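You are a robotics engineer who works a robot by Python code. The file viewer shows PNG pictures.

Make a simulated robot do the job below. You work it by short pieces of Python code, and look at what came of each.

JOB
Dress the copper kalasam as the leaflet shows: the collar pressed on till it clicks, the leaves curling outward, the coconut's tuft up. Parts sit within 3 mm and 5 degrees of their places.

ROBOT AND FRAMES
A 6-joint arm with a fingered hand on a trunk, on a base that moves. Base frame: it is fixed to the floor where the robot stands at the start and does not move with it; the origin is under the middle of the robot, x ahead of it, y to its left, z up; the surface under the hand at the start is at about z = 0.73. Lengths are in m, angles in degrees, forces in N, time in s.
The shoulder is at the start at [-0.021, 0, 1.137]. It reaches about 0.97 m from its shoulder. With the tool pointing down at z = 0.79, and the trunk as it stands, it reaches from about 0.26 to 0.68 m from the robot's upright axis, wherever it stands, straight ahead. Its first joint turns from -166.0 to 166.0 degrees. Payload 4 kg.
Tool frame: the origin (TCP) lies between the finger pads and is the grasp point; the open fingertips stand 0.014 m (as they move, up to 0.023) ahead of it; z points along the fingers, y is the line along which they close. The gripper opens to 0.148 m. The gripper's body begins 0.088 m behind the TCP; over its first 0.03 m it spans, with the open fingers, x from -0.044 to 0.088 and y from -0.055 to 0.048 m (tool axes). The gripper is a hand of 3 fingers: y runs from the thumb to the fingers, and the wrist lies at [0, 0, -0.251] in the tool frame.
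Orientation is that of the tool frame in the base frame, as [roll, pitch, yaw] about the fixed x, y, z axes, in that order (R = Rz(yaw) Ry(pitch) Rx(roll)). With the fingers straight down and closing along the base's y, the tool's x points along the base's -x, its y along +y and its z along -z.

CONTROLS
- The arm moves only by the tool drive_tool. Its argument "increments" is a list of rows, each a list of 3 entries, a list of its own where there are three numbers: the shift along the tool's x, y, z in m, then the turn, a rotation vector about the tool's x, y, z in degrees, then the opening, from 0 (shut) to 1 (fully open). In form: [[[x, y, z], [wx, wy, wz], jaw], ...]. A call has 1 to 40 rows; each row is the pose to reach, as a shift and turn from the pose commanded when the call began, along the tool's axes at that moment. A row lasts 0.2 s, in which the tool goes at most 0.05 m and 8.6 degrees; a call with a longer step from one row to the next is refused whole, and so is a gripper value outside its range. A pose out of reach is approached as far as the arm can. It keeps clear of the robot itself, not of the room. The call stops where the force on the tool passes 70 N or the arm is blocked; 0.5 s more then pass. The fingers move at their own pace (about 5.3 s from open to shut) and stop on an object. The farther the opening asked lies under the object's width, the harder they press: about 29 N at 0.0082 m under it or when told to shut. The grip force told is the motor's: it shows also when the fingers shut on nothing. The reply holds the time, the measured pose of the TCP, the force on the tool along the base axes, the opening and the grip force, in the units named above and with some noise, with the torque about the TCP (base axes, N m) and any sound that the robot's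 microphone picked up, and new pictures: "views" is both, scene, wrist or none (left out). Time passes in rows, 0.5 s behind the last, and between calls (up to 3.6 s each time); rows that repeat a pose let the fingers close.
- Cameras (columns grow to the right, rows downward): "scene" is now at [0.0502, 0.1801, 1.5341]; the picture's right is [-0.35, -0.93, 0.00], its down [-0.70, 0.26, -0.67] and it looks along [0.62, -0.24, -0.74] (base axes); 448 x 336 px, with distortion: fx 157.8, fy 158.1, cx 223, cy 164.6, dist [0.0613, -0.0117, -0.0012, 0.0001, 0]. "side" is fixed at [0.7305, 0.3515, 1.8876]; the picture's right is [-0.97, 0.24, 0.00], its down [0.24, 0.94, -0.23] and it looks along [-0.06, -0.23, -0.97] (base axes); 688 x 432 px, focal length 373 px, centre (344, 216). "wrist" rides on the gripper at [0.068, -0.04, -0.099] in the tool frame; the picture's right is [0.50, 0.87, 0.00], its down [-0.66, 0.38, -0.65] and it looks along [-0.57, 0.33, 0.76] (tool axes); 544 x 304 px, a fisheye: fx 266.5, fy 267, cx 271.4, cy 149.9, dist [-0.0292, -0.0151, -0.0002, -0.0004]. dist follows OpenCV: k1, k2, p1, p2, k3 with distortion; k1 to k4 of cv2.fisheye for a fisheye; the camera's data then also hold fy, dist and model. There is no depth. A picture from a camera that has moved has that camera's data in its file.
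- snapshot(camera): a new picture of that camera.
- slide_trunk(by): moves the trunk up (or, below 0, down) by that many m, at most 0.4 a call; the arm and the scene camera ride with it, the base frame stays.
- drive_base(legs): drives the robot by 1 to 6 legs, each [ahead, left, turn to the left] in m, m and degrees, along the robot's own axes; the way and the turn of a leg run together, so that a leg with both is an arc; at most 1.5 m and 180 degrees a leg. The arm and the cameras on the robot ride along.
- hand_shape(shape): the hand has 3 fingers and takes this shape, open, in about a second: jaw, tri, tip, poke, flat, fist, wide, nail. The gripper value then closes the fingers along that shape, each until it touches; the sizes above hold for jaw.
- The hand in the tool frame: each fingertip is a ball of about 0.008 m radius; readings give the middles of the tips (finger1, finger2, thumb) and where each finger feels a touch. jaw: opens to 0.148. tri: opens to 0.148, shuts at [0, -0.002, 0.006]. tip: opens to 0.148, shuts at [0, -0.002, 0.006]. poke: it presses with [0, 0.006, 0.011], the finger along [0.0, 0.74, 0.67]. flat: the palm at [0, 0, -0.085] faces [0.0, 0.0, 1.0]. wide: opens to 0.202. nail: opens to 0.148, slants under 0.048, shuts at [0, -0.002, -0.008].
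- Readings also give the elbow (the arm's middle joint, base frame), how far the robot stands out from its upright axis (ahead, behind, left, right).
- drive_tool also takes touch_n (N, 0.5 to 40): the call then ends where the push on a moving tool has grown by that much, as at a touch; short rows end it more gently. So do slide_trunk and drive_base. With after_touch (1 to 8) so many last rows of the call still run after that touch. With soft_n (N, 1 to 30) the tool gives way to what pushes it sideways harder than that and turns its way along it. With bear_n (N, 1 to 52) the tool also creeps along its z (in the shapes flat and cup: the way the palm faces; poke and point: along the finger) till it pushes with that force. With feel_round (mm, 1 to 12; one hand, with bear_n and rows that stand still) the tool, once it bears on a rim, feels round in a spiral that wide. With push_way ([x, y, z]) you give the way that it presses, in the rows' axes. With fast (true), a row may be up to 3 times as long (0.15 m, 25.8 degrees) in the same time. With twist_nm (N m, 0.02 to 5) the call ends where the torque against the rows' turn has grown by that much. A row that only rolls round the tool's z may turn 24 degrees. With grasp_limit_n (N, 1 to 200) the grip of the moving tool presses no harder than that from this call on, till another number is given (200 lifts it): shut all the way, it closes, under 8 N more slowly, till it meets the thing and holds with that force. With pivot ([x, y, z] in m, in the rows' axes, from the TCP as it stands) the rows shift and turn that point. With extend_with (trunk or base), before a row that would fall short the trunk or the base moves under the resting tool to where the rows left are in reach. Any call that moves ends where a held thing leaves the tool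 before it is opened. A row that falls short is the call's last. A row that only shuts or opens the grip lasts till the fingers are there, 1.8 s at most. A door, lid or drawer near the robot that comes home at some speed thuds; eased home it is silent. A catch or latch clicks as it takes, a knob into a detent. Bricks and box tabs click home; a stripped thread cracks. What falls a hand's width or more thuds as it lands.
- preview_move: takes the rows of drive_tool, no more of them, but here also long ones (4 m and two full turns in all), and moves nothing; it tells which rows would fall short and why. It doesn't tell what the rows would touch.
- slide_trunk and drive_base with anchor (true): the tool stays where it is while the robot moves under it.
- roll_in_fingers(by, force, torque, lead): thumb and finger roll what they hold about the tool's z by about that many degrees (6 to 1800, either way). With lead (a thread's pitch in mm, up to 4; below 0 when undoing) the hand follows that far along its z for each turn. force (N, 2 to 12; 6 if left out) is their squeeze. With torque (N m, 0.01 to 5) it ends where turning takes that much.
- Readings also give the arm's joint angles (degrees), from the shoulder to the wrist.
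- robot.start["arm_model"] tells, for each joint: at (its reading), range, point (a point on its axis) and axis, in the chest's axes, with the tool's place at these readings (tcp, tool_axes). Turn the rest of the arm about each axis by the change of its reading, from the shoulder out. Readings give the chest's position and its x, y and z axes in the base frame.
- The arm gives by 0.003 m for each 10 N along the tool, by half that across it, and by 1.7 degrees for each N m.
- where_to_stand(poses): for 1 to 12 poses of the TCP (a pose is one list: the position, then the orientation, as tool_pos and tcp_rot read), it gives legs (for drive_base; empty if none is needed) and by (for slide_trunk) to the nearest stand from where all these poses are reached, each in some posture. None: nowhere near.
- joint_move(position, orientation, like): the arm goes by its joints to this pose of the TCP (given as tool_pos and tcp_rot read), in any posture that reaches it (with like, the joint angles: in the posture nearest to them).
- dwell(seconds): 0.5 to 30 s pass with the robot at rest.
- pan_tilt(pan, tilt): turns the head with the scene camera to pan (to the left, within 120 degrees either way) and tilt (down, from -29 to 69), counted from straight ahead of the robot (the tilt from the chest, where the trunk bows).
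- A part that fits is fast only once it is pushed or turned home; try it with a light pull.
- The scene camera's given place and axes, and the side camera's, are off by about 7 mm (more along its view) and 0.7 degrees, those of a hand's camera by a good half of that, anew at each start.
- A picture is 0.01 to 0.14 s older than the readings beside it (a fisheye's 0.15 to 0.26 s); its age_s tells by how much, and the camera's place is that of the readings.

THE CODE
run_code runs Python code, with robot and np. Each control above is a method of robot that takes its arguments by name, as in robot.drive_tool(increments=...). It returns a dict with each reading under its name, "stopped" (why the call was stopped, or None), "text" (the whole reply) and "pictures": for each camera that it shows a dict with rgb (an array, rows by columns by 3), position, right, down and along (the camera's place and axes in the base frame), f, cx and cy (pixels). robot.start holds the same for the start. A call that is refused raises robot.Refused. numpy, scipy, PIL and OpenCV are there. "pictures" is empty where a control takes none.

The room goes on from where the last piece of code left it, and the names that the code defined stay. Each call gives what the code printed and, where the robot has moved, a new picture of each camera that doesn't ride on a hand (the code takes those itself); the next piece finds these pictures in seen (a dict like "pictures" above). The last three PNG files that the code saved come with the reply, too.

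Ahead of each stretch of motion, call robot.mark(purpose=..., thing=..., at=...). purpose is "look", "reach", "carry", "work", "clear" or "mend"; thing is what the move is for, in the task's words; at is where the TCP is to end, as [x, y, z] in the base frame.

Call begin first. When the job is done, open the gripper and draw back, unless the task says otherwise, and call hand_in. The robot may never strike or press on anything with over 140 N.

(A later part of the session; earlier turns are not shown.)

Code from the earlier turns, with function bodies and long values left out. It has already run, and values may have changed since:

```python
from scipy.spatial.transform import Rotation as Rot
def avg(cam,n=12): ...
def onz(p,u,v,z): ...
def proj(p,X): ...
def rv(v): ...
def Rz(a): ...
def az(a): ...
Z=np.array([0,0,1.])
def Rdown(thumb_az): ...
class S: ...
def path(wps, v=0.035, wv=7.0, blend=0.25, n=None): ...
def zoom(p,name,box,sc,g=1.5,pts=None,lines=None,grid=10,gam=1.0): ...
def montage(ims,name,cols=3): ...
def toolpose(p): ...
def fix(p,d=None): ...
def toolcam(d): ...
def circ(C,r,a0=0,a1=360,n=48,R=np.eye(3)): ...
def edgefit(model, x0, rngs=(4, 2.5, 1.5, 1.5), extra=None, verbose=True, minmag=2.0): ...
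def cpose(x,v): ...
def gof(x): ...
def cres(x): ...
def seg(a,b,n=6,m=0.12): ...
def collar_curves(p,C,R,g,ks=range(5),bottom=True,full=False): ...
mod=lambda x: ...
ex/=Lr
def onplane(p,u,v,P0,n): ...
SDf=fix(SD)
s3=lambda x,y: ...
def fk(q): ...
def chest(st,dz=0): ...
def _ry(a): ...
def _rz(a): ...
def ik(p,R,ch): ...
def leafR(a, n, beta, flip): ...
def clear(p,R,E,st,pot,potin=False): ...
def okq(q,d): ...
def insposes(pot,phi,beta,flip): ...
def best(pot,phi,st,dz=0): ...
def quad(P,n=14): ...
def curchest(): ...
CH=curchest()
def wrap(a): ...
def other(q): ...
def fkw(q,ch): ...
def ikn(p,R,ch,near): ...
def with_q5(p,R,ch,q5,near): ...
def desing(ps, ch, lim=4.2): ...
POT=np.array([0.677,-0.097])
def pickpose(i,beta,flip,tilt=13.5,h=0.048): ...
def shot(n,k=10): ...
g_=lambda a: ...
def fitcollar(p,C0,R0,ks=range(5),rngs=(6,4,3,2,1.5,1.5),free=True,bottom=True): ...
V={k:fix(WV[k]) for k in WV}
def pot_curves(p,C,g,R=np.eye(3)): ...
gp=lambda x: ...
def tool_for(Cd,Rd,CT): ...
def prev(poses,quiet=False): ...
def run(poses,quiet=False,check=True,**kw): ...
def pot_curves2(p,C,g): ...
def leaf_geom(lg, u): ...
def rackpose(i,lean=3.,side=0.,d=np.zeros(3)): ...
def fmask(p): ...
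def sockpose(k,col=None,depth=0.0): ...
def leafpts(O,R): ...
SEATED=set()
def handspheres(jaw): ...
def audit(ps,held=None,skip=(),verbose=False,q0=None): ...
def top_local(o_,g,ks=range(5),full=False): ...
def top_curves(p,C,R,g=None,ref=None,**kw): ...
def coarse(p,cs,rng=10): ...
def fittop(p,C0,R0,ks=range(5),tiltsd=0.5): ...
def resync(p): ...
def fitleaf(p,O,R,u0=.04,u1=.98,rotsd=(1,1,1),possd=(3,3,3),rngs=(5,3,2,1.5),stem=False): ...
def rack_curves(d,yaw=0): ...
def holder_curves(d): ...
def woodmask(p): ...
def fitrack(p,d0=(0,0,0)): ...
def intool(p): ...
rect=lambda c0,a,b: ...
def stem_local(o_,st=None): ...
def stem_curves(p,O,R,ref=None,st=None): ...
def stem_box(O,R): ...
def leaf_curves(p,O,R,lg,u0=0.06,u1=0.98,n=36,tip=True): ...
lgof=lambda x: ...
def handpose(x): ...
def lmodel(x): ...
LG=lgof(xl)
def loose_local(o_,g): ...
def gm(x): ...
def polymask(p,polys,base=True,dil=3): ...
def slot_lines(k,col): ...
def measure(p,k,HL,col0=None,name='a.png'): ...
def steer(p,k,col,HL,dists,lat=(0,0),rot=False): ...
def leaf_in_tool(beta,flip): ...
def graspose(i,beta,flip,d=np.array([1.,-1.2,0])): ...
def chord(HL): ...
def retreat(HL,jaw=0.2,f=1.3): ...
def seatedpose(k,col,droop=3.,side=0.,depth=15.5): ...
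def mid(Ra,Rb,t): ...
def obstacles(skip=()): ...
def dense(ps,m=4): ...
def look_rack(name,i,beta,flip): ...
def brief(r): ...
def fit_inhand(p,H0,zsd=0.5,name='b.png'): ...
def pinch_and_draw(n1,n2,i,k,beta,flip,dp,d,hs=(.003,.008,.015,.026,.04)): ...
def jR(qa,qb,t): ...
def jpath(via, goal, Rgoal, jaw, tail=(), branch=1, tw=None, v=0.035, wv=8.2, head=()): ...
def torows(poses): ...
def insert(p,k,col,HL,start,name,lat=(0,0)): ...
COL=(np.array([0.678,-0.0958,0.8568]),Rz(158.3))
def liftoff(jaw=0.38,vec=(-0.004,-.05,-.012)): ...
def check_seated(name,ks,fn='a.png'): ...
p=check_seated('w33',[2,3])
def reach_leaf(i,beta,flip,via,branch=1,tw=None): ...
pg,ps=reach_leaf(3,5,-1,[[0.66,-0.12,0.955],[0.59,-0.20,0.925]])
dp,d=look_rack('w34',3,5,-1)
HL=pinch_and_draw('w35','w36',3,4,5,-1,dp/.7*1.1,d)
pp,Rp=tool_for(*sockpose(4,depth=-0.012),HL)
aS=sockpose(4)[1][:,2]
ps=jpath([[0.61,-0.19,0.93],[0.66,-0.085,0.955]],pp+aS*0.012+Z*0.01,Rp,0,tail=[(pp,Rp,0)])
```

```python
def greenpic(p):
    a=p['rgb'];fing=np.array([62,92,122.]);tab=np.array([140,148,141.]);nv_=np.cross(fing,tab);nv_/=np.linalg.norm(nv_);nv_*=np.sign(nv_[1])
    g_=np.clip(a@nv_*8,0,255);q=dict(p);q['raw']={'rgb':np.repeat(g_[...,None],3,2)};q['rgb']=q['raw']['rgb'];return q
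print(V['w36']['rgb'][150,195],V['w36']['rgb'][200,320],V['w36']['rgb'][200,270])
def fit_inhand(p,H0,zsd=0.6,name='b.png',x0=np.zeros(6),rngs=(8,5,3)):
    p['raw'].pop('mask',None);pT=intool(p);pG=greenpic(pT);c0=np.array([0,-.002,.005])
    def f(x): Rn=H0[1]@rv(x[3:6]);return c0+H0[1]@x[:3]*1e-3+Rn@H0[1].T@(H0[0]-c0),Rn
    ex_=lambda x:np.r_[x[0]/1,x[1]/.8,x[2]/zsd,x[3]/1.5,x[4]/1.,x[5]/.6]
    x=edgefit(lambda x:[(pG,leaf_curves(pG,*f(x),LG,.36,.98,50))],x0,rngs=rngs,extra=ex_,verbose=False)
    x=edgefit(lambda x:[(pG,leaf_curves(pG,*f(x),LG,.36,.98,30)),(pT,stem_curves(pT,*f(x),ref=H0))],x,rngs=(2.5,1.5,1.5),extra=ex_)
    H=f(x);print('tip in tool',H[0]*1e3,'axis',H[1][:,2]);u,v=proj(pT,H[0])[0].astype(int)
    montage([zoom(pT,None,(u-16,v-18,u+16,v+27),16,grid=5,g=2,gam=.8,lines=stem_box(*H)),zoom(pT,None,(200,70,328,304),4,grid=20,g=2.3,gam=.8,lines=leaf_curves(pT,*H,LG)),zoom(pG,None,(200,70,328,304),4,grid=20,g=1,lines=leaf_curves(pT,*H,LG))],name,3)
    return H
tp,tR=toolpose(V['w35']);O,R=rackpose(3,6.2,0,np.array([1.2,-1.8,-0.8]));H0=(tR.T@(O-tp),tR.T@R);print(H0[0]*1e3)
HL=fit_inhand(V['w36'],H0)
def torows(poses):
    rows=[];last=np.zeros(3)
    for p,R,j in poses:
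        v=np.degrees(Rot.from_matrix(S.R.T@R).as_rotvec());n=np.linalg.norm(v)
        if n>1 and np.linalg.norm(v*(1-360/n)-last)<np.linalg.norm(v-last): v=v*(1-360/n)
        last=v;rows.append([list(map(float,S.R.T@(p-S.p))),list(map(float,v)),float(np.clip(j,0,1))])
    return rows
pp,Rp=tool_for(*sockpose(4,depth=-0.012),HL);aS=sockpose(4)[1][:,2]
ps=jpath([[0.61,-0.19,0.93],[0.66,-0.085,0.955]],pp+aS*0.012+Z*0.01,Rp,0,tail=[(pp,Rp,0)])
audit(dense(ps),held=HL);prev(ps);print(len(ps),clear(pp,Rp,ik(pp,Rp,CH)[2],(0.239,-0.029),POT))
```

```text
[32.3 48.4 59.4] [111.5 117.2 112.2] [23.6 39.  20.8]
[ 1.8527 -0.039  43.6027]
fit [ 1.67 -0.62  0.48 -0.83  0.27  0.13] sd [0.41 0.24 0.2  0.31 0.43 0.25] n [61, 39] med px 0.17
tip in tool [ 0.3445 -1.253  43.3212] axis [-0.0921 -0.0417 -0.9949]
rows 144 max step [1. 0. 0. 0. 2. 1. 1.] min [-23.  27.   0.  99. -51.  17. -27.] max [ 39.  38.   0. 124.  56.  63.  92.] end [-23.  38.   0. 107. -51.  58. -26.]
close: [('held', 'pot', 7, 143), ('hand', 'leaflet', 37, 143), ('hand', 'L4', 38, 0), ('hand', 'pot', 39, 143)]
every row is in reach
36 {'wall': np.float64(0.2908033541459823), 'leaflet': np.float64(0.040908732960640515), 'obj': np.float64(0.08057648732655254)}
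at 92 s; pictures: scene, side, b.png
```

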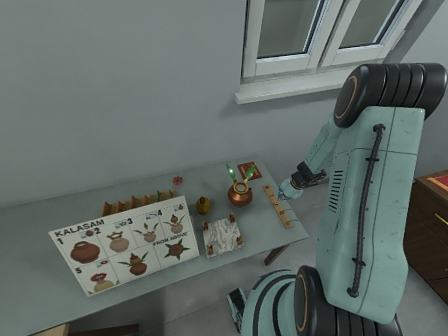

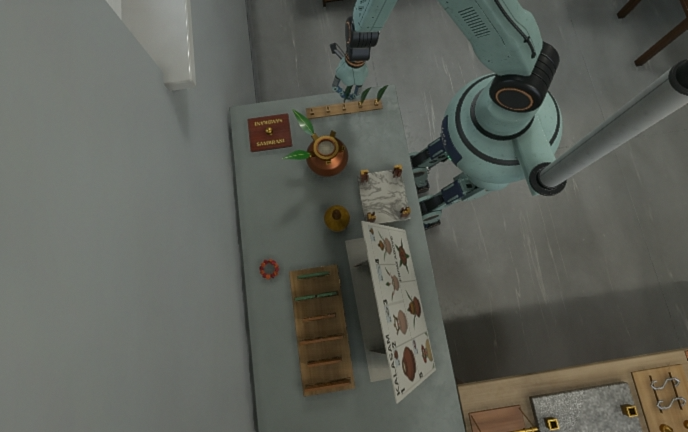

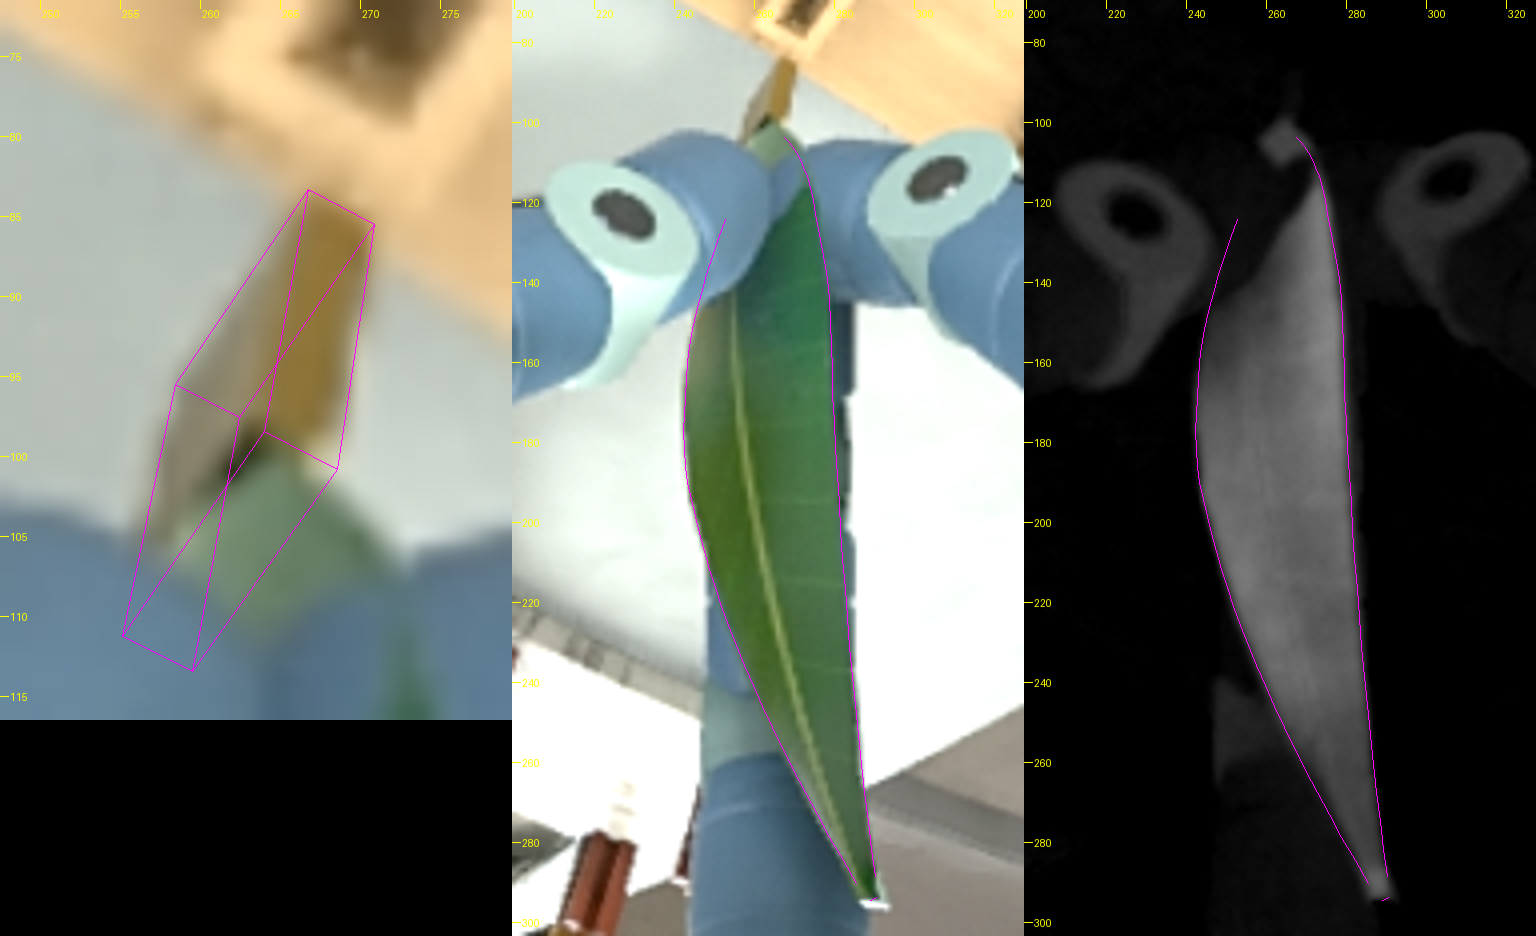

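```python
brief(run(ps,quiet=True))
p=shot('w37');col=measure(p,4,HL)
```

```text
meas-cmd mm [-0.1 -1.7 -0.3] rot [-0.32 -0.3  -0.32]
{'t': 99.5, 'stopped': None, 'contact_force': [0.2, -0.4, -0.2], 'grip_width': 0.0022, 'grip_force': 29.0, 'fingertips': [[0.0049, 0.003, 0.0049], [-0.005, 0.0034, 0.0044], [0.0008, -0.0096, 0.0053]], 'touch': [None, None, [-0.0007, -0.0033, 0.0052]], 'heard': None, 'joint angles': [-22.7, 37.9, 0.0, 107.1, -51.8, 57.8, -25.3]}
w37 tool [ 0.6818 -0.01    0.9058] [-138.6821    4.2057  179.6461] -cmd [ 1.7 -2.6  0.1] [-0.34 -0.31 -0.27]
fit [676.86 -96.57 854.06  -1.15  -0.86   0.3 ] sd [0.22 0.31 0.42 0.29 0.23 0.13] n [163] med px 0.2
collar [676.8611 -96.5704 854.0561] [  0.7515   1.2214 158.6125]
stem tip in socket frame (t,n,axis) mm [ 3.64 -4.29 13.79] rot [ 0.77  0.83 -0.08]
at 100 s; pictures: scene, side, a.png
```

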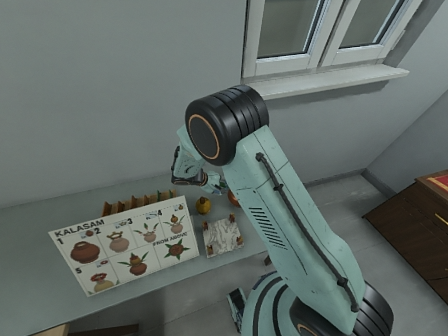

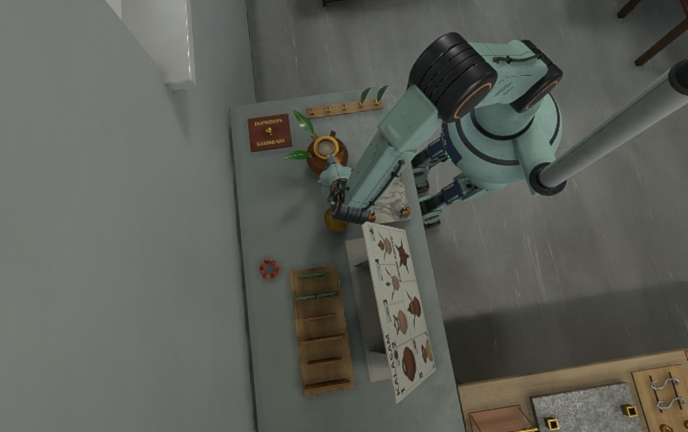

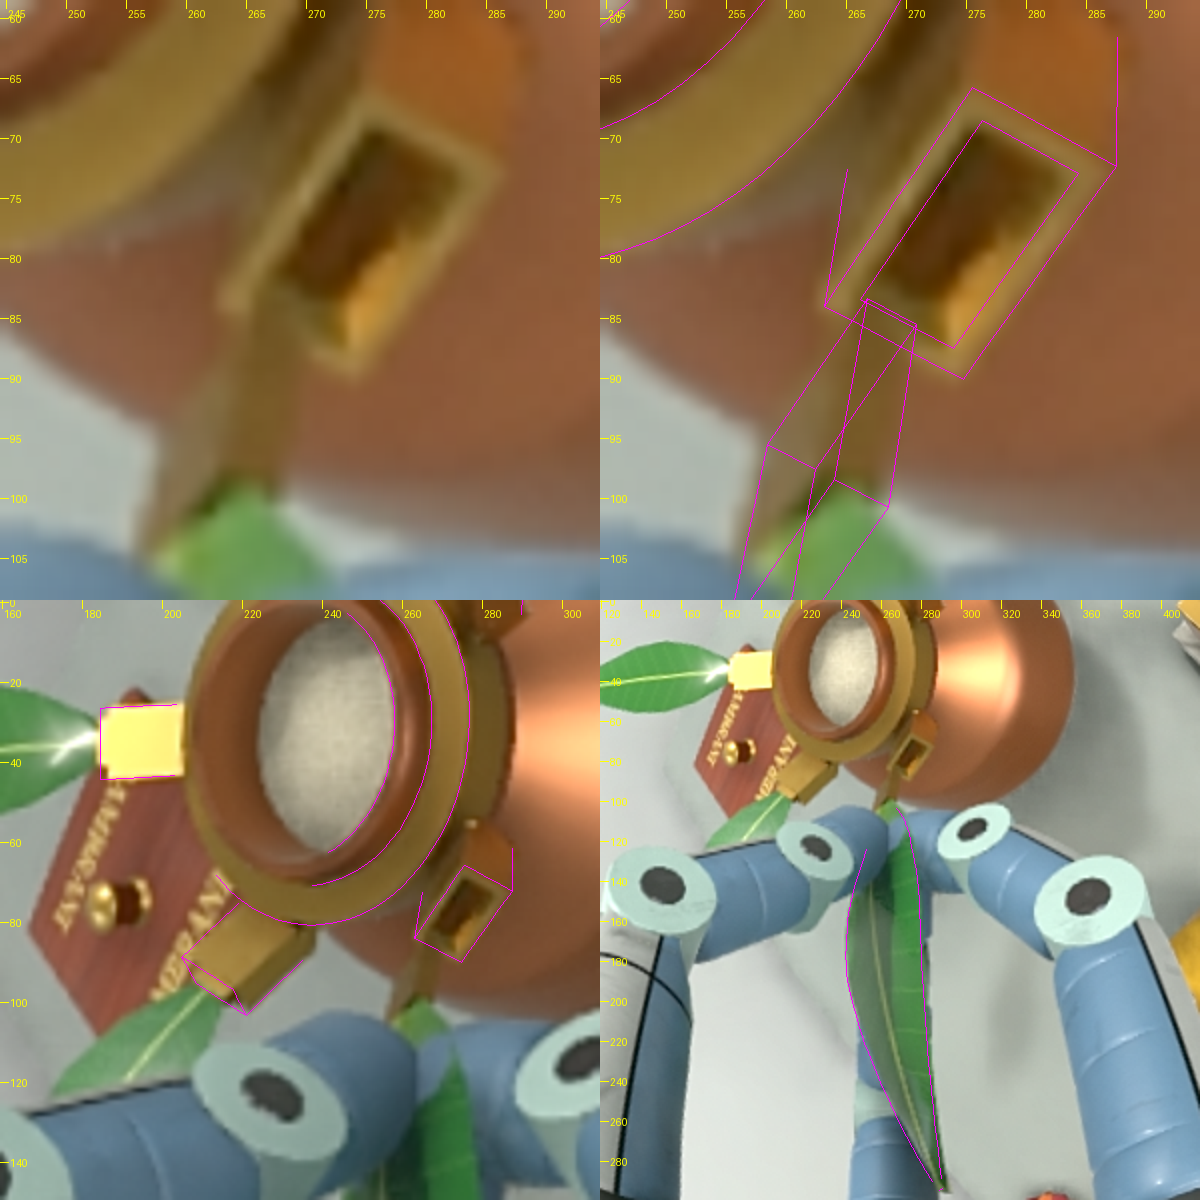

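```python
brief(run(steer(p,4,col,HL,[10,6,3.5]),quiet=True))
p=shot('w38');col=measure(p,4,HL,(col[0],COL[1]))
```

```text
meas-cmd mm [ 0.5 -2.1  0.9] rot [-0.12  0.1  -0.3 ]
{'t': 100.4, 'stopped': None, 'contact_force': [-0.2, 0.4, 0.2], 'grip_width': 0.0022, 'grip_force': 28.7, 'fingertips': [[0.0049, 0.003, 0.0049], [-0.005, 0.0034, 0.0044], [0.0008, -0.0096, 0.0053]], 'touch': [None, None, [0.0007, -0.005, 0.0052]], 'heard': None, 'joint angles': [-22.4, 38.8, 0.0, 107.7, -52.3, 56.7, -24.4]}
w38 tool [ 0.6763 -0.0122  0.8945] [-138.797     3.7756  179.6145] -cmd [-0.1 -1.8 -0.4] [-0.22  0.12 -0.3 ]
fit [674.51 -95.87 856.21  -1.17  -0.03   0.15] sd [0.2  0.27 0.35 0.23 0.21 0.13] n [162] med px 0.19
collar [674.5053 -95.8691 856.2086] [  1.077    0.4606 158.4579]
stem tip in socket frame (t,n,axis) mm [0.03 1.83 1.55] rot [ 0.93  0.45 -0.22]
at 100 s; pictures: scene, side, a.png
```

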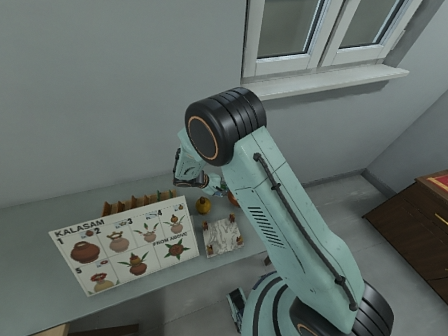

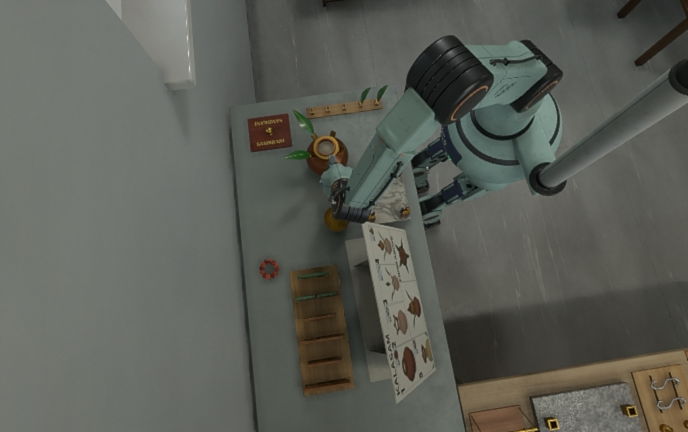

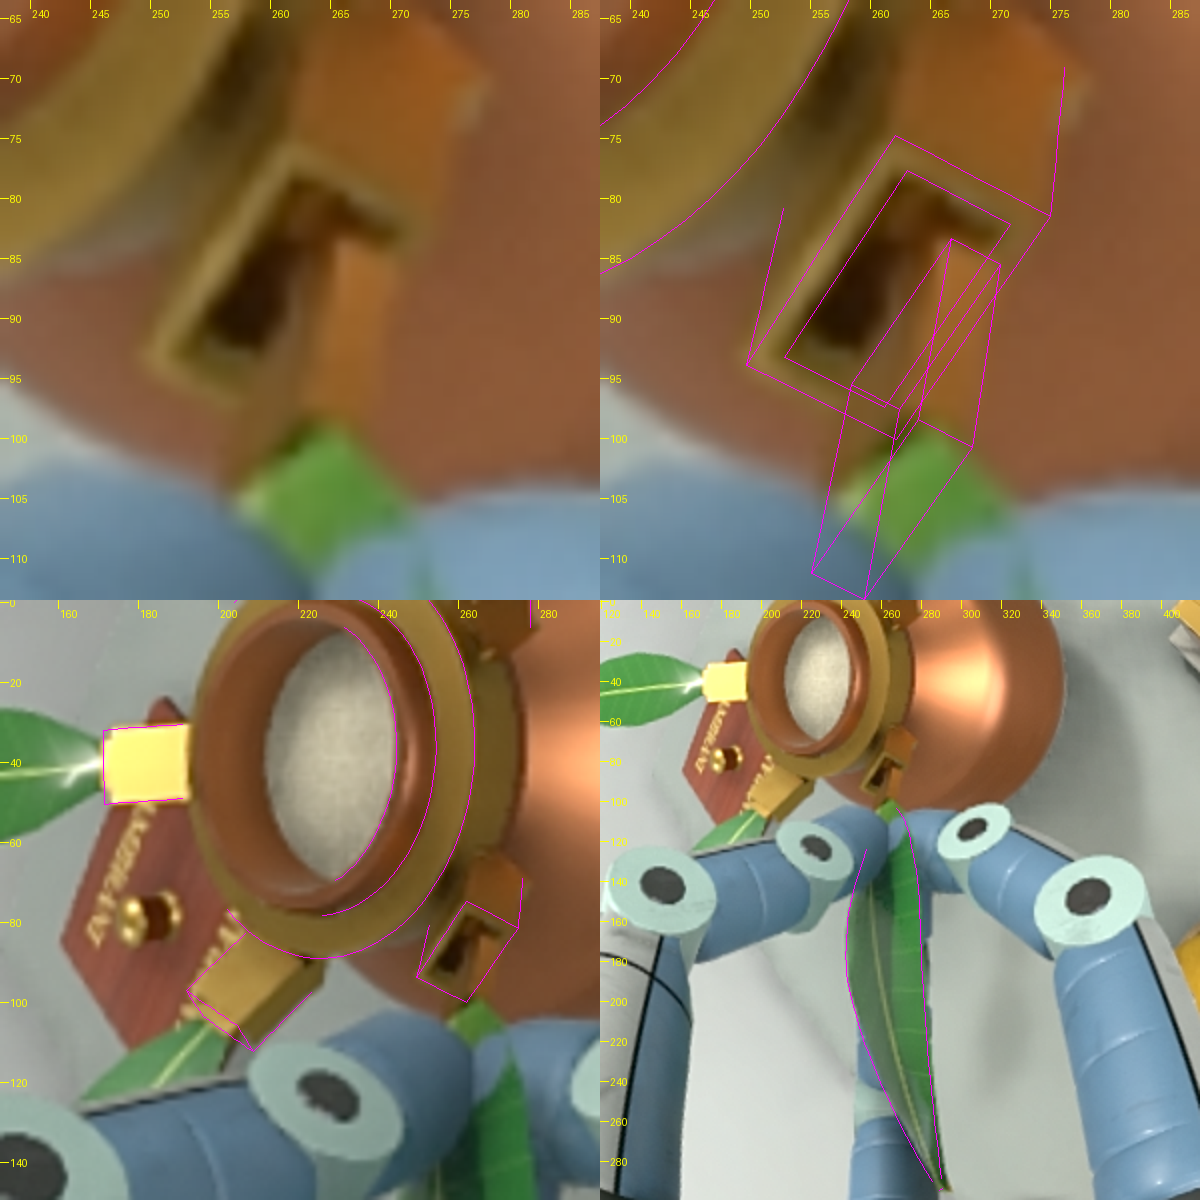

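```python
p,col=insert(p,4,col,HL,1.5,'w39')
```

```text
meas-cmd mm [ 2.2 12.  14.5] rot [-0.12  0.1  -0.3 ]
synced; stopped: stopped in row 5: the force on the tool changed by as much as was asked; the commanded pose now lies on the row's line, as far along as the tool got
{'t': 101.9, 'stopped': "stopped in row 5: the force on the tool changed by as much as was asked; the commanded pose now lies on the row's line, as far along as the tool got", 'contact_force': [-0.4, 0.9, 0.4], 'grip_width': 0.0024, 'grip_force': 28.7, 'fingertips': [[0.0049, 0.003, 0.0049], [-0.005, 0.0034, 0.0044], [0.0008, -0.0096, 0.0053]], 'touch': [None, None, [-0.0003, -0.0042, 0.0049]], 'heard': None, 'joint angles': [-22.1, 38.9, 0.0, 107.7, -52.5, 56.5, -24.4]}
w39 tool [ 0.6788 -0.0138  0.8944] [-139.0305    3.8683  179.6719] -cmd [ 1.1 -0.3  0.4] [ 0.01  0.03 -0.22]
fit [677.38 -93.3  858.64  -1.13  -0.21   0.33] sd [0.21 0.26 0.35 0.24 0.23 0.14] n [154] med px 0.2
collar [677.3794 -93.2953 858.6375] [  0.9708   0.609  158.6335]
stem tip in socket frame (t,n,axis) mm [ 0.16  0.43 -3.13] rot [ 1.12  0.59 -0.24]
at 102 s; pictures: scene, side, a.png
```

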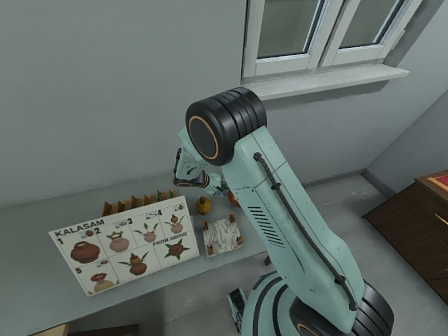

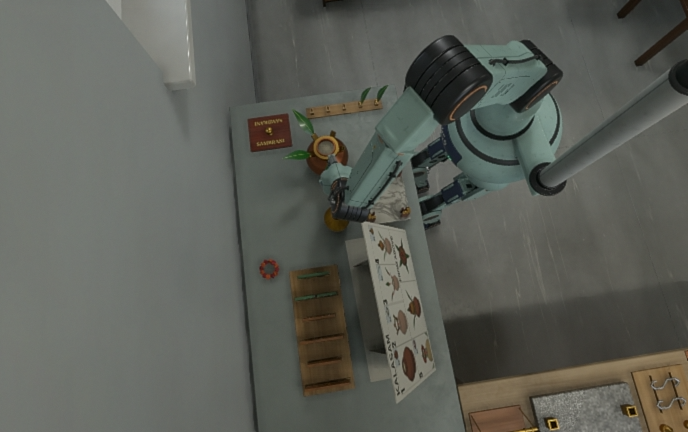

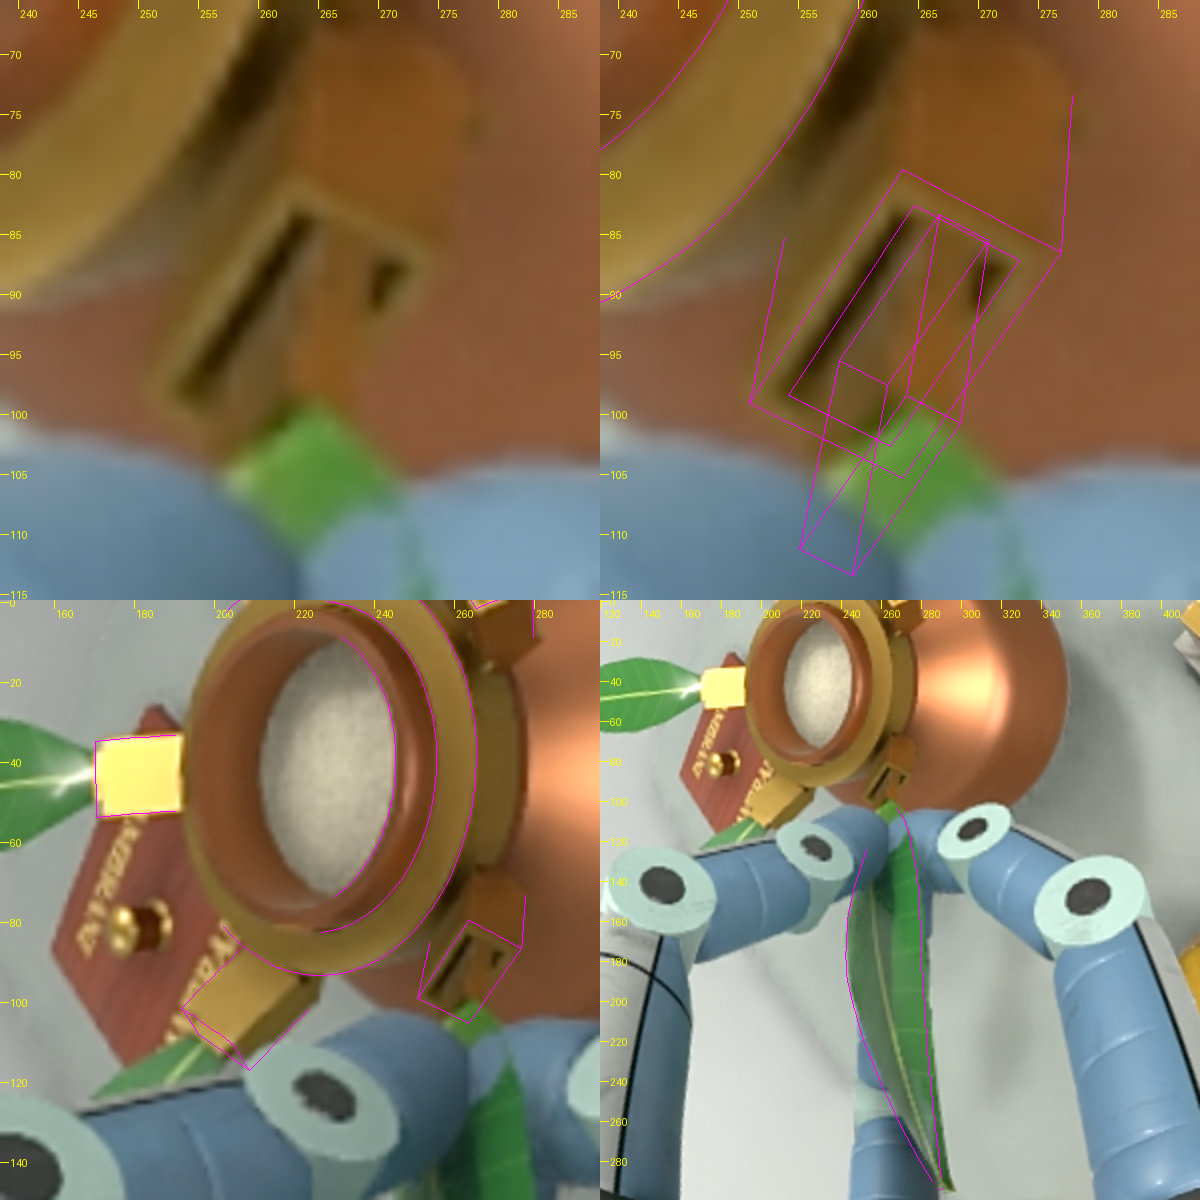

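```python
ps=steer(p,4,col,HL,[-3.1,-4,-5,-6.5,-8,-10,-12,-14,-15.5,-17,-18.5,-20],lat=(0,-0.4));Rk=S.R.copy()
r=run(ps,touch_n=5.5,quiet=True);S.R=Rk;brief(r)
p=shot('w40');col=measure(p,4,HL,(col[0],COL[1]))
```

```text
meas-cmd mm [-0.7 -0.5  1.6] rot [-0.02  0.1  -0.3 ]
synced; stopped: stopped in row 12: the force on the tool changed by as much as was asked; the commanded pose now lies on the row's line, as far along as the tool got
{'t': 105.1, 'stopped': "stopped in row 12: the force on the tool changed by as much as was asked; the commanded pose now lies on the row's line, as far along as the tool got", 'contact_force': [0.5, 3.3, 0.6], 'grip_width': 0.0025, 'grip_force': 28.8, 'fingertips': [[0.0049, 0.003, 0.0049], [-0.005, 0.0034, 0.0044], [0.0008, -0.0096, 0.0053]], 'touch': [None, None, [0.0001, -0.0033, 0.0044]], 'heard': None, 'joint angles': [-20.9, 39.8, 0.0, 108.5, -54.2, 54.8, -23.2]}
w40 tool [ 0.676  -0.0244  0.884 ] [-138.8929    3.8451  179.5914] -cmd [-0.2  1.   0.9] [-0.13  0.05 -0.31]
fit [674.92 -94.72 859.17  -1.18  -0.79   0.86] sd [0.17 0.21 0.27 0.22 0.21 0.14] n [154] med px 0.21
collar [674.9249 -94.7197 859.1725] [  0.8167   1.1659 159.1677]
stem tip in socket frame (t,n,axis) mm [  0.56   0.22 -17.32] rot [ 1.    1.44 -0.35]
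at 105 s; pictures: scene, side, a.png
```

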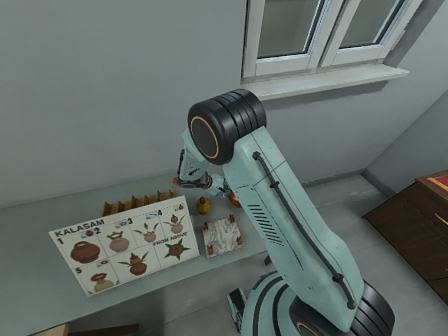

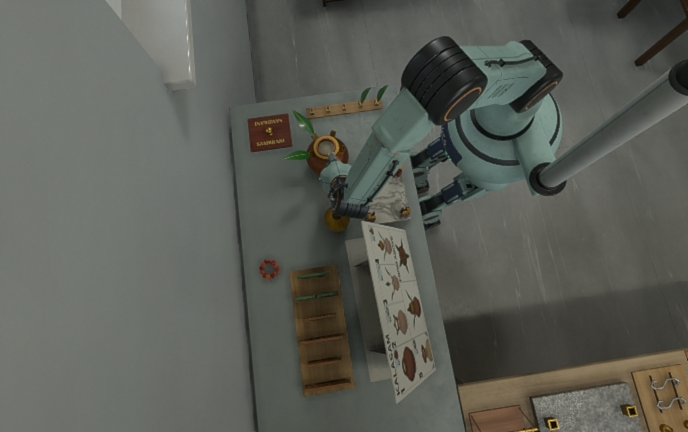

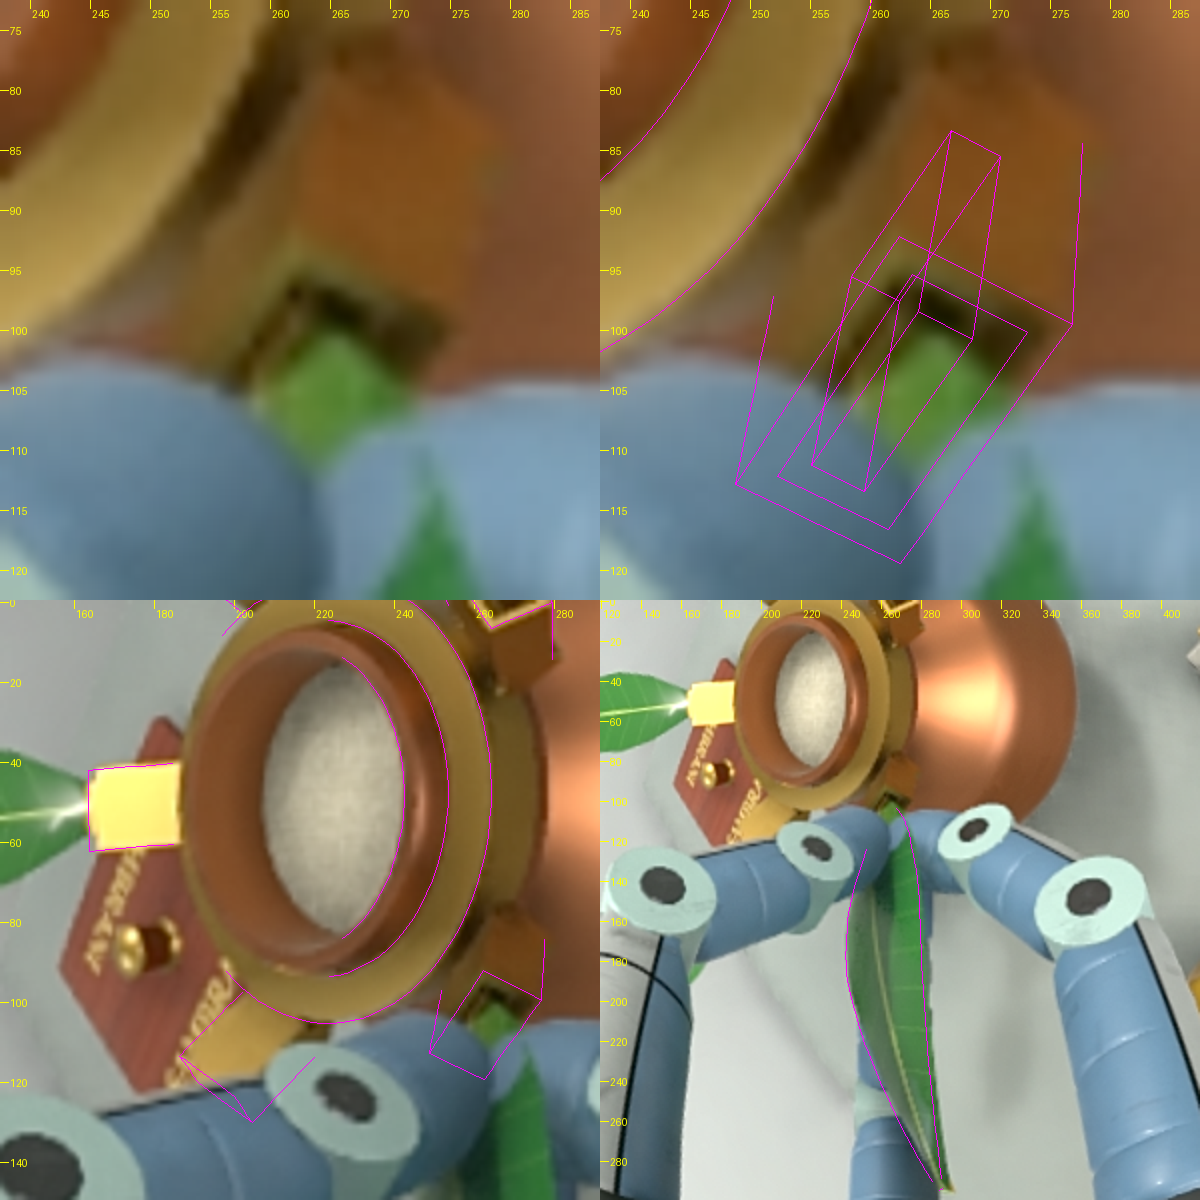

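```python
SEATED.add(4);resync(p)
ps=liftoff(vec=(-0.002,-.05,-.012));audit(dense(ps))
robot.mark(purpose='clear',thing='leaf',at=list(map(float,ps[-1][0])));brief(run(ps,quiet=True))
p=check_seated('w41',[2,3,4])
def handspheres(jaw):
    r=0.008+0.074*jaw;rk=np.interp(r,[.008,.039,.061,.082],[.025,.051,.067,.082]);rm=np.interp(r,[.008,.039,.061,.082],[.043,.062,.068,.071]);zm=np.interp(r,[.008,.039,.061],[-.04,-.049,-.052])
    ch=np.array([[r,.006,.008],[rk,-.015,.0105],[rm,zm,.013],[.036,-.1,.012]]);t=np.linspace(0,3,19);ch=np.array([np.interp(t,range(4),ch[:,i]) for i in range(3)]).T
    out=[[*(az(a)[:2]*c_[0]),c_[1],c_[2]] for a in(-90,30,150) for c_ in ch]
    return np.array(out+[[0,0,-.125,.05],[0,0,-.175,.04],[0,0,-.251,.06],[.074,-.043,-.108,.024],[.05,-.03,-.125,.02]])
for i in(4,5):
    for beta in(25,30,35):
        pg,Rg=graspose(i,beta,1);q=ik(pg,Rg,CH)[0];print('leaf',i,beta)
        audit([(pg+Rg@chord(leaf_in_tool(beta,1))*t,Rg,.2) for t in np.linspace(1.3,0,14)],q0=q)
for beta in(25,30,35):
    H=leaf_in_tool(beta,1);pp,Rp=tool_for(*sockpose(0,depth=.0155),H);print('sock',beta)
    audit([(pp+sockpose(0)[1][:,2]*t,Rp,.0) for t in np.linspace(.05,0,6)],q0=ik(pp,Rp,CH)[0]);audit([(pp+Rp@chord(H)*t,Rp,.2) for t in np.linspace(0,1.2,6)],q0=ik(pp,Rp,CH)[0])
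```

```text
rows 24 max step [0. 1. 0. 0. 0. 0. 0.] min [-21.  33.   0. 108. -54.  55. -28.] max [-18.  40.   0. 111. -54.  55. -23.] end [-18.  33.   0. 111. -54.  55. -28.]
close: [('hand', 'S4', 1, 13), ('hand', 'leaflet', 20, 0), ('hand', 'pot', 24, 0), ('hand', 'S3', 39, 17)]
meas-cmd mm [0.1 0.4 1. ] rot [ 0.11  0.14 -0.08]
{'t': 107.8, 'stopped': None, 'contact_force': [0.0, 0.3, -0.1], 'grip_width': 0.0568, 'grip_force': 0.1, 'fingertips': [[0.0313, 0.0178, 0.0061], [-0.0315, 0.018, 0.0061], [-0.0003, -0.0362, 0.0063]], 'touch': None, 'heard': None, 'joint angles': [-17.8, 33.4, 0.0, 111.4, -54.1, 55.5, -28.0]}
w41 tool [ 0.6765 -0.0551  0.9259] [-138.9183    3.8794  179.5685] -cmd [ 1.5 -1.  -0.1] [ 0.03 -0.03 -0.02]
leaf 4 25
rows 14 max step [ 3. 18.  0. 10.  7.  6. 11.] min [  23.   25.    0.  138. -141.   24.  116.] max [  26.   43.    0.  148. -134.   30.  127.] end [  23.   43.    0.  138. -141.   30.  127.]
close: [('hand', 'L5', -3, 13), ('hand', 'L4', -1, 8), ('hand', 'table', 30, 13)]
leaf 4 30
rows 14 max step [ 3. 18.  0. 11.  6.  5. 10.] min [  19.   27.    0.  138. -133.   30.  115.] max [  22.   45.    0.  149. -128.   35.  125.] end [  19.   45.    0.  138. -133.   35.  125.]
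close: [('hand', 'L4', -1, 7), ('hand', 'L5', -1, 13), ('hand', 'table', 29, 13)]
leaf 4 35
rows 14 max step [ 2. 18.  0. 12.  4.  3.  8.] min [  16.   29.    0.  137. -127.   37.  115.] max [  18.   47.    0.  149. -123.   40.  123.] end [  16.   47.    0.  137. -127.   40.  123.]
close: [('hand', 'L4', -2, 7), ('hand', 'L5', 0, 13), ('hand', 'table', 28, 13)]
leaf 5 25
rows 14 max step [ 5. 20.  0. 11.  3.  8.  9.] min [  26.   24.    0.  146. -151.   30.  127.] max [  31.   44.    0.  157. -149.   38.  136.] end [  26.   44.    0.  146. -151.   38.  136.]
close: [('hand', 'L5', -1, 8), ('hand', 'L4', 5, 13), ('hand', 'table', 30, 13)]
leaf 5 30
rows 14 max step [ 4. 19.  0. 11.  3.  6.  8.] min [  22.   27.    0.  146. -144.   37.  126.] max [  26.   46.    0.  157. -141.   43.  134.] end [  22.   46.    0.  146. -144.   43.  134.]
close: [('hand', 'L5', -1, 7), ('hand', 'L4', 2, 13), ('hand', 'table', 29, 13)]
leaf 5 35
rows 14 max step [ 3. 19.  0. 12.  2.  4.  7.] min [  18.   30.    0.  145. -137.   43.  127.] max [  21.   49.    0.  157. -135.   47.  134.] end [  18.   49.    0.  145. -137.   47.  134.]
close: [('hand', 'L5', -2, 7), ('hand', 'L4', -1, 13), ('hand', 'table', 28, 13)]
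sock 25
rows 6 max step [4. 8. 0. 5. 7. 0. 4.] min [ -26.   26.    0.  138. -101.   50.  148.] max [-21.  34.   0. 143. -94.  50. 152.] end [ -21.   34.    0.  138. -101.   50.  152.]
close: [('hand', 'pot', 9, 5), ('hand', 'S4', 27, 5)]
rows 6 max step [3. 2. 0. 2. 3. 0. 1.] min [ -32.   23.    0.  138. -101.   50.  151.] max [-21.  34.   0. 148. -89.  51. 152.] end [-32.  23.   0. 148. -89.  51. 151.]
close: [('hand', 'pot', 13, 0), ('hand', 'S4', 21, 0)]
sock 30
rows 6 max step [4. 8. 0. 5. 6. 1. 3.] min [-27.  28.   0. 134. -92.  52. 143.] max [-23.  36.   0. 140. -86.  53. 146.] end [-23.  36.   0. 134. -92.  52. 146.]
close: [('hand', 'pot', 9, 5), ('hand', 'S4', 22, 5)]
rows 6 max step [2. 2. 0. 2. 3. 0. 0.] min [-33.  25.   0. 134. -92.  52. 146.] max [-23.  36.   0. 144. -82.  54. 147.] end [-33.  25.   0. 144. -82.  54. 146.]
close: [('hand', 'pot', 12, 0), ('hand', 'S4', 16, 0)]
sock 35
rows 6 max step [4. 7. 0. 5. 5. 1. 2.] min [-28.  31.   0. 131. -85.  56. 139.] max [-24.  38.   0. 136. -80.  57. 142.] end [-24.  38.   0. 131. -85.  56. 142.]
close: [('hand', 'pot', 8, 5), ('hand', 'S4', 17, 5)]
rows 6 max step [2. 2. 0. 2. 2. 0. 0.] min [-34.  28.   0. 131. -85.  56. 142.] max [-24.  38.   0. 141. -75.  58. 142.] end [-34.  28.   0. 141. -75.  58. 142.]
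close: [('hand', 'pot', 10, 0), ('hand', 'S4', 11, 0)]
at 108 s; pictures: scene, side, a.png
```

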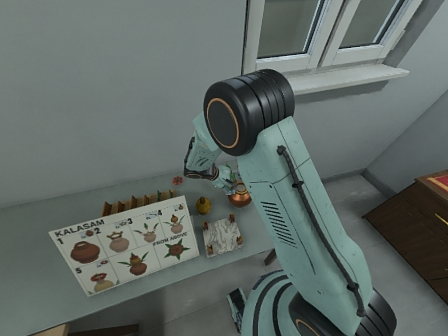

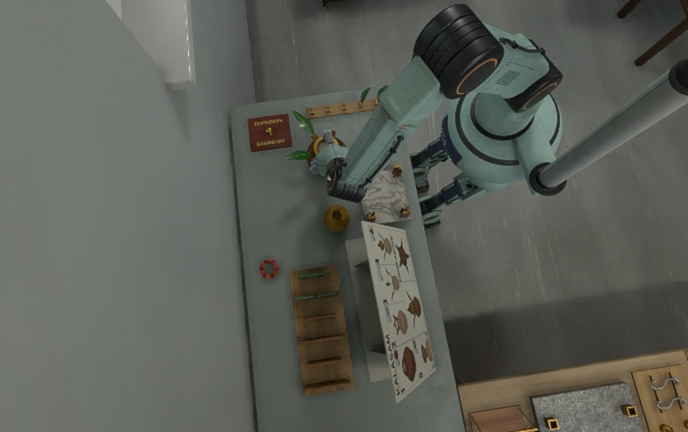

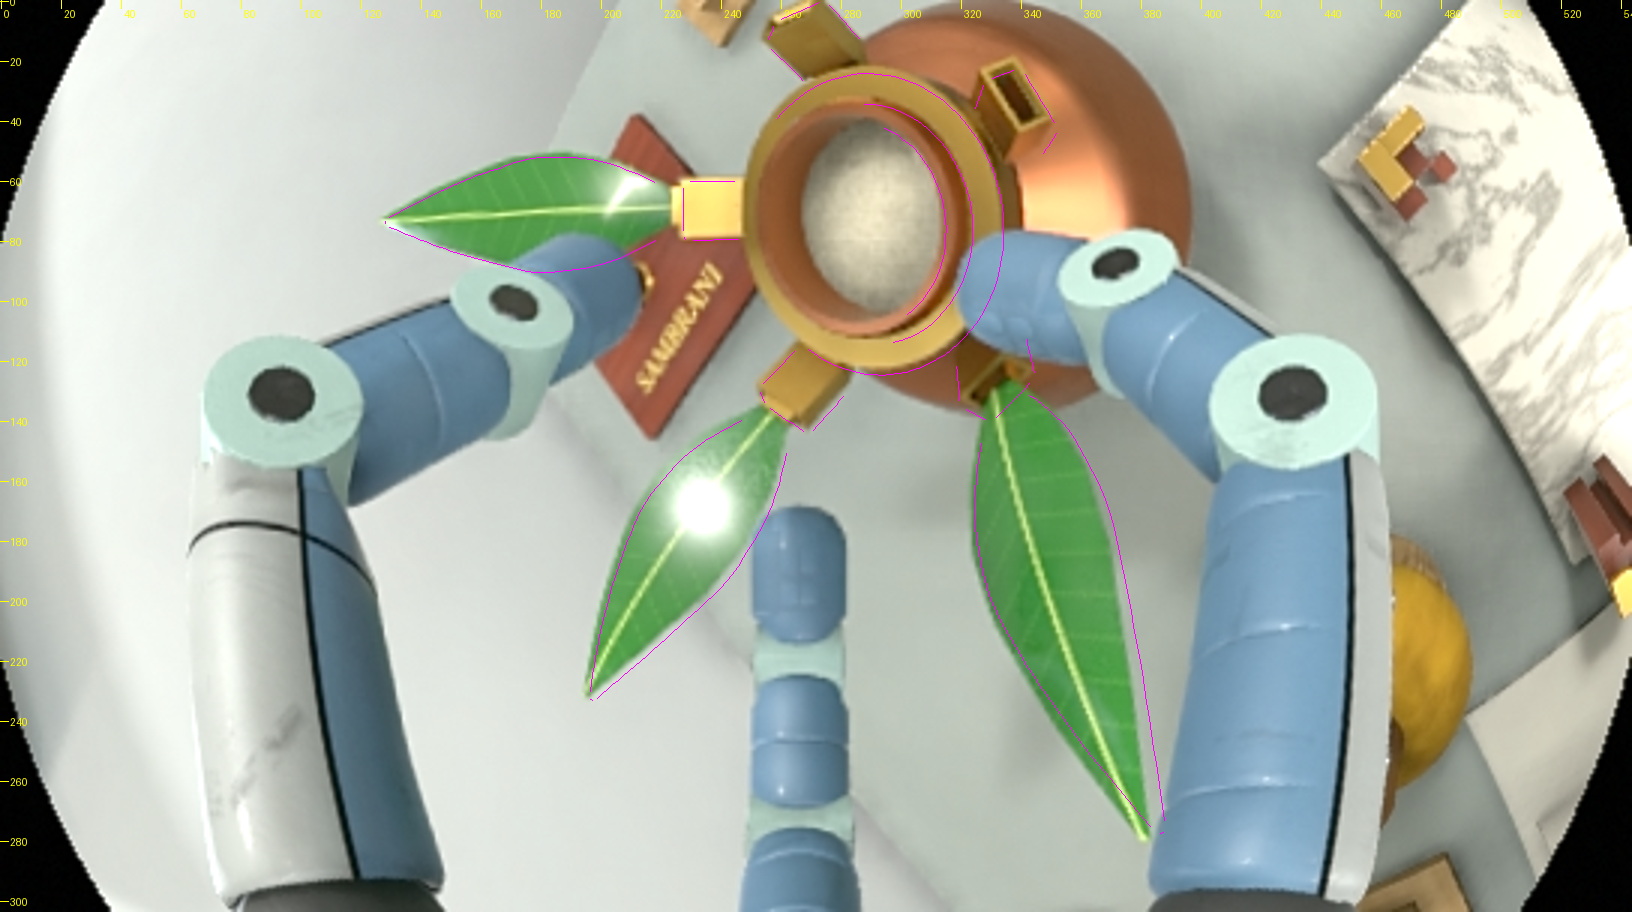

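```python
for st in[(0.275,0.17,0),(0.28,0.20,0),(0.28,0.23,0),(0.27,0.2,0)]:
    ch=chest(st);print(st)
    def pr(n,p_,R_):
        q,d_,E=ik(np.array(p_),R_,ch);print('  ',n,None if q is None else q.round(0),round(d_,3),None if q is None else {k:round(float(v),3) for k,v in clear(np.array(p_),R_,E,st,POT).items()})
    for k,beta in((0,8),(0,14),(1,0)):
        H=leaf_in_tool(beta,-1);pr('sock%d b%d'%(k,beta),*tool_for(*sockpose(k,depth=-.03),H))
    pr('leaf4',*graspose(4,12,-1));pr('leaf5',*graspose(5,0,-1))
    pr('ring',[.932,.199,.747],Rdown(90));pr('coco',[.694,.102,.82],Rdown(-30));pr('top',[.678,-.096,1.0],Rdown(-30))
for uv in[(460,383),(560,368),(680,350)]: print(onz(SDf,*uv,.735))
SD3=fix(avg('side',8));zoom(SD3,'a.png',(380,30,688,260),5,grid=20,lines=[circ([.239-.056,-.029,.82],.175),circ([.239-.056,-.029,.72],.175)])
```

```text
(0.275, 0.17, 0)
   sock0 b8 [ 50.  24.   0. 150. 135.  45.  16.] 0.26 {'wall': 0.417, 'leaflet': 0.189, 'obj': 0.1}
   sock0 b14 [ 54.  26.   0. 147. 122.  47.  23.] 0.277 {'wall': 0.418, 'leaflet': 0.195, 'obj': 0.104}
   sock1 b0 [61. 44.  0. 97. 50. 66. 34.] 0.534 {'wall': 0.317, 'leaflet': 0.34, 'obj': 0.175}
   leaf4 [65. 54.  0. 95. 34. 39. 91.] 0.541 {'wall': 0.414, 'leaflet': 0.408, 'obj': 0.197}
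   leaf5 [ 67.  48.   0. 112.  50.  20.  71.] 0.468 {'wall': 0.472, 'leaflet': 0.392, 'obj': 0.182}
   ring [-3. 73.  0. 46. -0. 54. 93.] 0.693 {'wall': 0.007, 'leaflet': 0.082, 'obj': 0.169}
   coco [   8.   37.    0.  115.    3.   21. -161.] 0.45 {'wall': 0.27, 'leaflet': 0.048, 'obj': 0.015}
   top [ 33.  23.   0. 102.   5.  49. 174.] 0.512 {'wall': 0.266, 'leaflet': 0.23, 'obj': 0.216}
(0.28, 0.2, 0)
   sock0 b8 [ 55.  25.   0. 147. 128.  44.  19.] 0.281 {'wall': 0.417, 'leaflet': 0.189, 'obj': 0.101}
   sock0 b14 [ 59.  27.   0. 143. 115.  46.  26.] 0.299 {'wall': 0.418, 'leaflet': 0.195, 'obj': 0.104}
   sock1 b0 [63. 47.  0. 91. 48. 69. 36.] 0.559 {'wall': 0.317, 'leaflet': 0.34, 'obj': 0.175}
   leaf4 [66. 56.  0. 89. 32. 42. 92.] 0.566 {'wall': 0.414, 'leaflet': 0.399, 'obj': 0.197}
   leaf5 [ 69.  50.   0. 106.  43.  23.  77.] 0.494 {'wall': 0.472, 'leaflet': 0.392, 'obj': 0.182}
   ring [-0. 71.  0. 49. -0. 53. 90.] 0.687 {'wall': 0.007, 'leaflet': 0.087, 'obj': 0.169}
   coco [  12.   37.    0.  115.    4.   21. -166.] 0.45 {'wall': 0.27, 'leaflet': 0.048, 'obj': 0.015}
   top [ 36.  25.   0.  99.   5.  51. 171.] 0.524 {'wall': 0.266, 'leaflet': 0.23, 'obj': 0.216}
(0.28, 0.23, 0)
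   sock0 b8 [ 58.  27.   0. 142. 122.  43.  23.] 0.306 {'wall': 0.417, 'leaflet': 0.189, 'obj': 0.101}
   sock0 b14 [ 61.  29.   0. 139. 110.  46.  30.] 0.325 {'wall': 0.418, 'leaflet': 0.195, 'obj': 0.104}
   sock1 b0 [65. 50.  0. 84. 46. 73. 38.] 0.586 {'wall': 0.317, 'leaflet': 0.34, 'obj': 0.175}
   leaf4 [68. 59.  0. 82. 29. 46. 95.] 0.593 {'wall': 0.414, 'leaflet': 0.381, 'obj': 0.197}
   leaf5 [ 70.  52.   0. 100.  37.  26.  82.] 0.522 {'wall': 0.472, 'leaflet': 0.392, 'obj': 0.182}
   ring [ 2. 72.  0. 49.  0. 53. 87.] 0.688 {'wall': 0.007, 'leaflet': 0.086, 'obj': 0.169}
   coco [  16.   38.    0.  114.    5.   22. -171.] 0.458 {'wall': 0.27, 'leaflet': 0.048, 'obj': 0.015}
   top [ 39.  27.   0.  95.   5.  52. 168.] 0.542 {'wall': 0.266, 'leaflet': 0.23, 'obj': 0.216}
(0.27, 0.2, 0)
   sock0 b8 [ 53.  25.   0. 146. 129.  43.  20.] 0.287 {'wall': 0.417, 'leaflet': 0.189, 'obj': 0.101}
   sock0 b14 [ 57.  27.   0. 143. 116.  46.  27.] 0.304 {'wall': 0.418, 'leaflet': 0.195, 'obj': 0.104}
   sock1 b0 [63. 47.  0. 90. 48. 69. 37.] 0.563 {'wall': 0.317, 'leaflet': 0.34, 'obj': 0.175}
   leaf4 [65. 57.  0. 88. 31. 43. 94.] 0.57 {'wall': 0.414, 'leaflet': 0.399, 'obj': 0.197}
   leaf5 [ 68.  50.   0. 105.  42.  23.  79.] 0.497 {'wall': 0.472, 'leaflet': 0.392, 'obj': 0.182}
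   ring [-0. 74.  0. 44. -0. 56. 90.] 0.697 {'wall': 0.007, 'leaflet': 0.074, 'obj': 0.169}
   coco [  12.   38.    0.  113.    4.   22. -166.] 0.46 {'wall': 0.27, 'leaflet': 0.048, 'obj': 0.015}
   top [ 36.  26.   0.  98.   5.  51. 171.] 0.532 {'wall': 0.266, 'leaflet': 0.23, 'obj': 0.216}
[0.4662 0.6535 0.735 ]
[0.1734 0.6857 0.735 ]
[-0.1838  0.7251  0.735 ]
at 108 s; pictures: a.png
```

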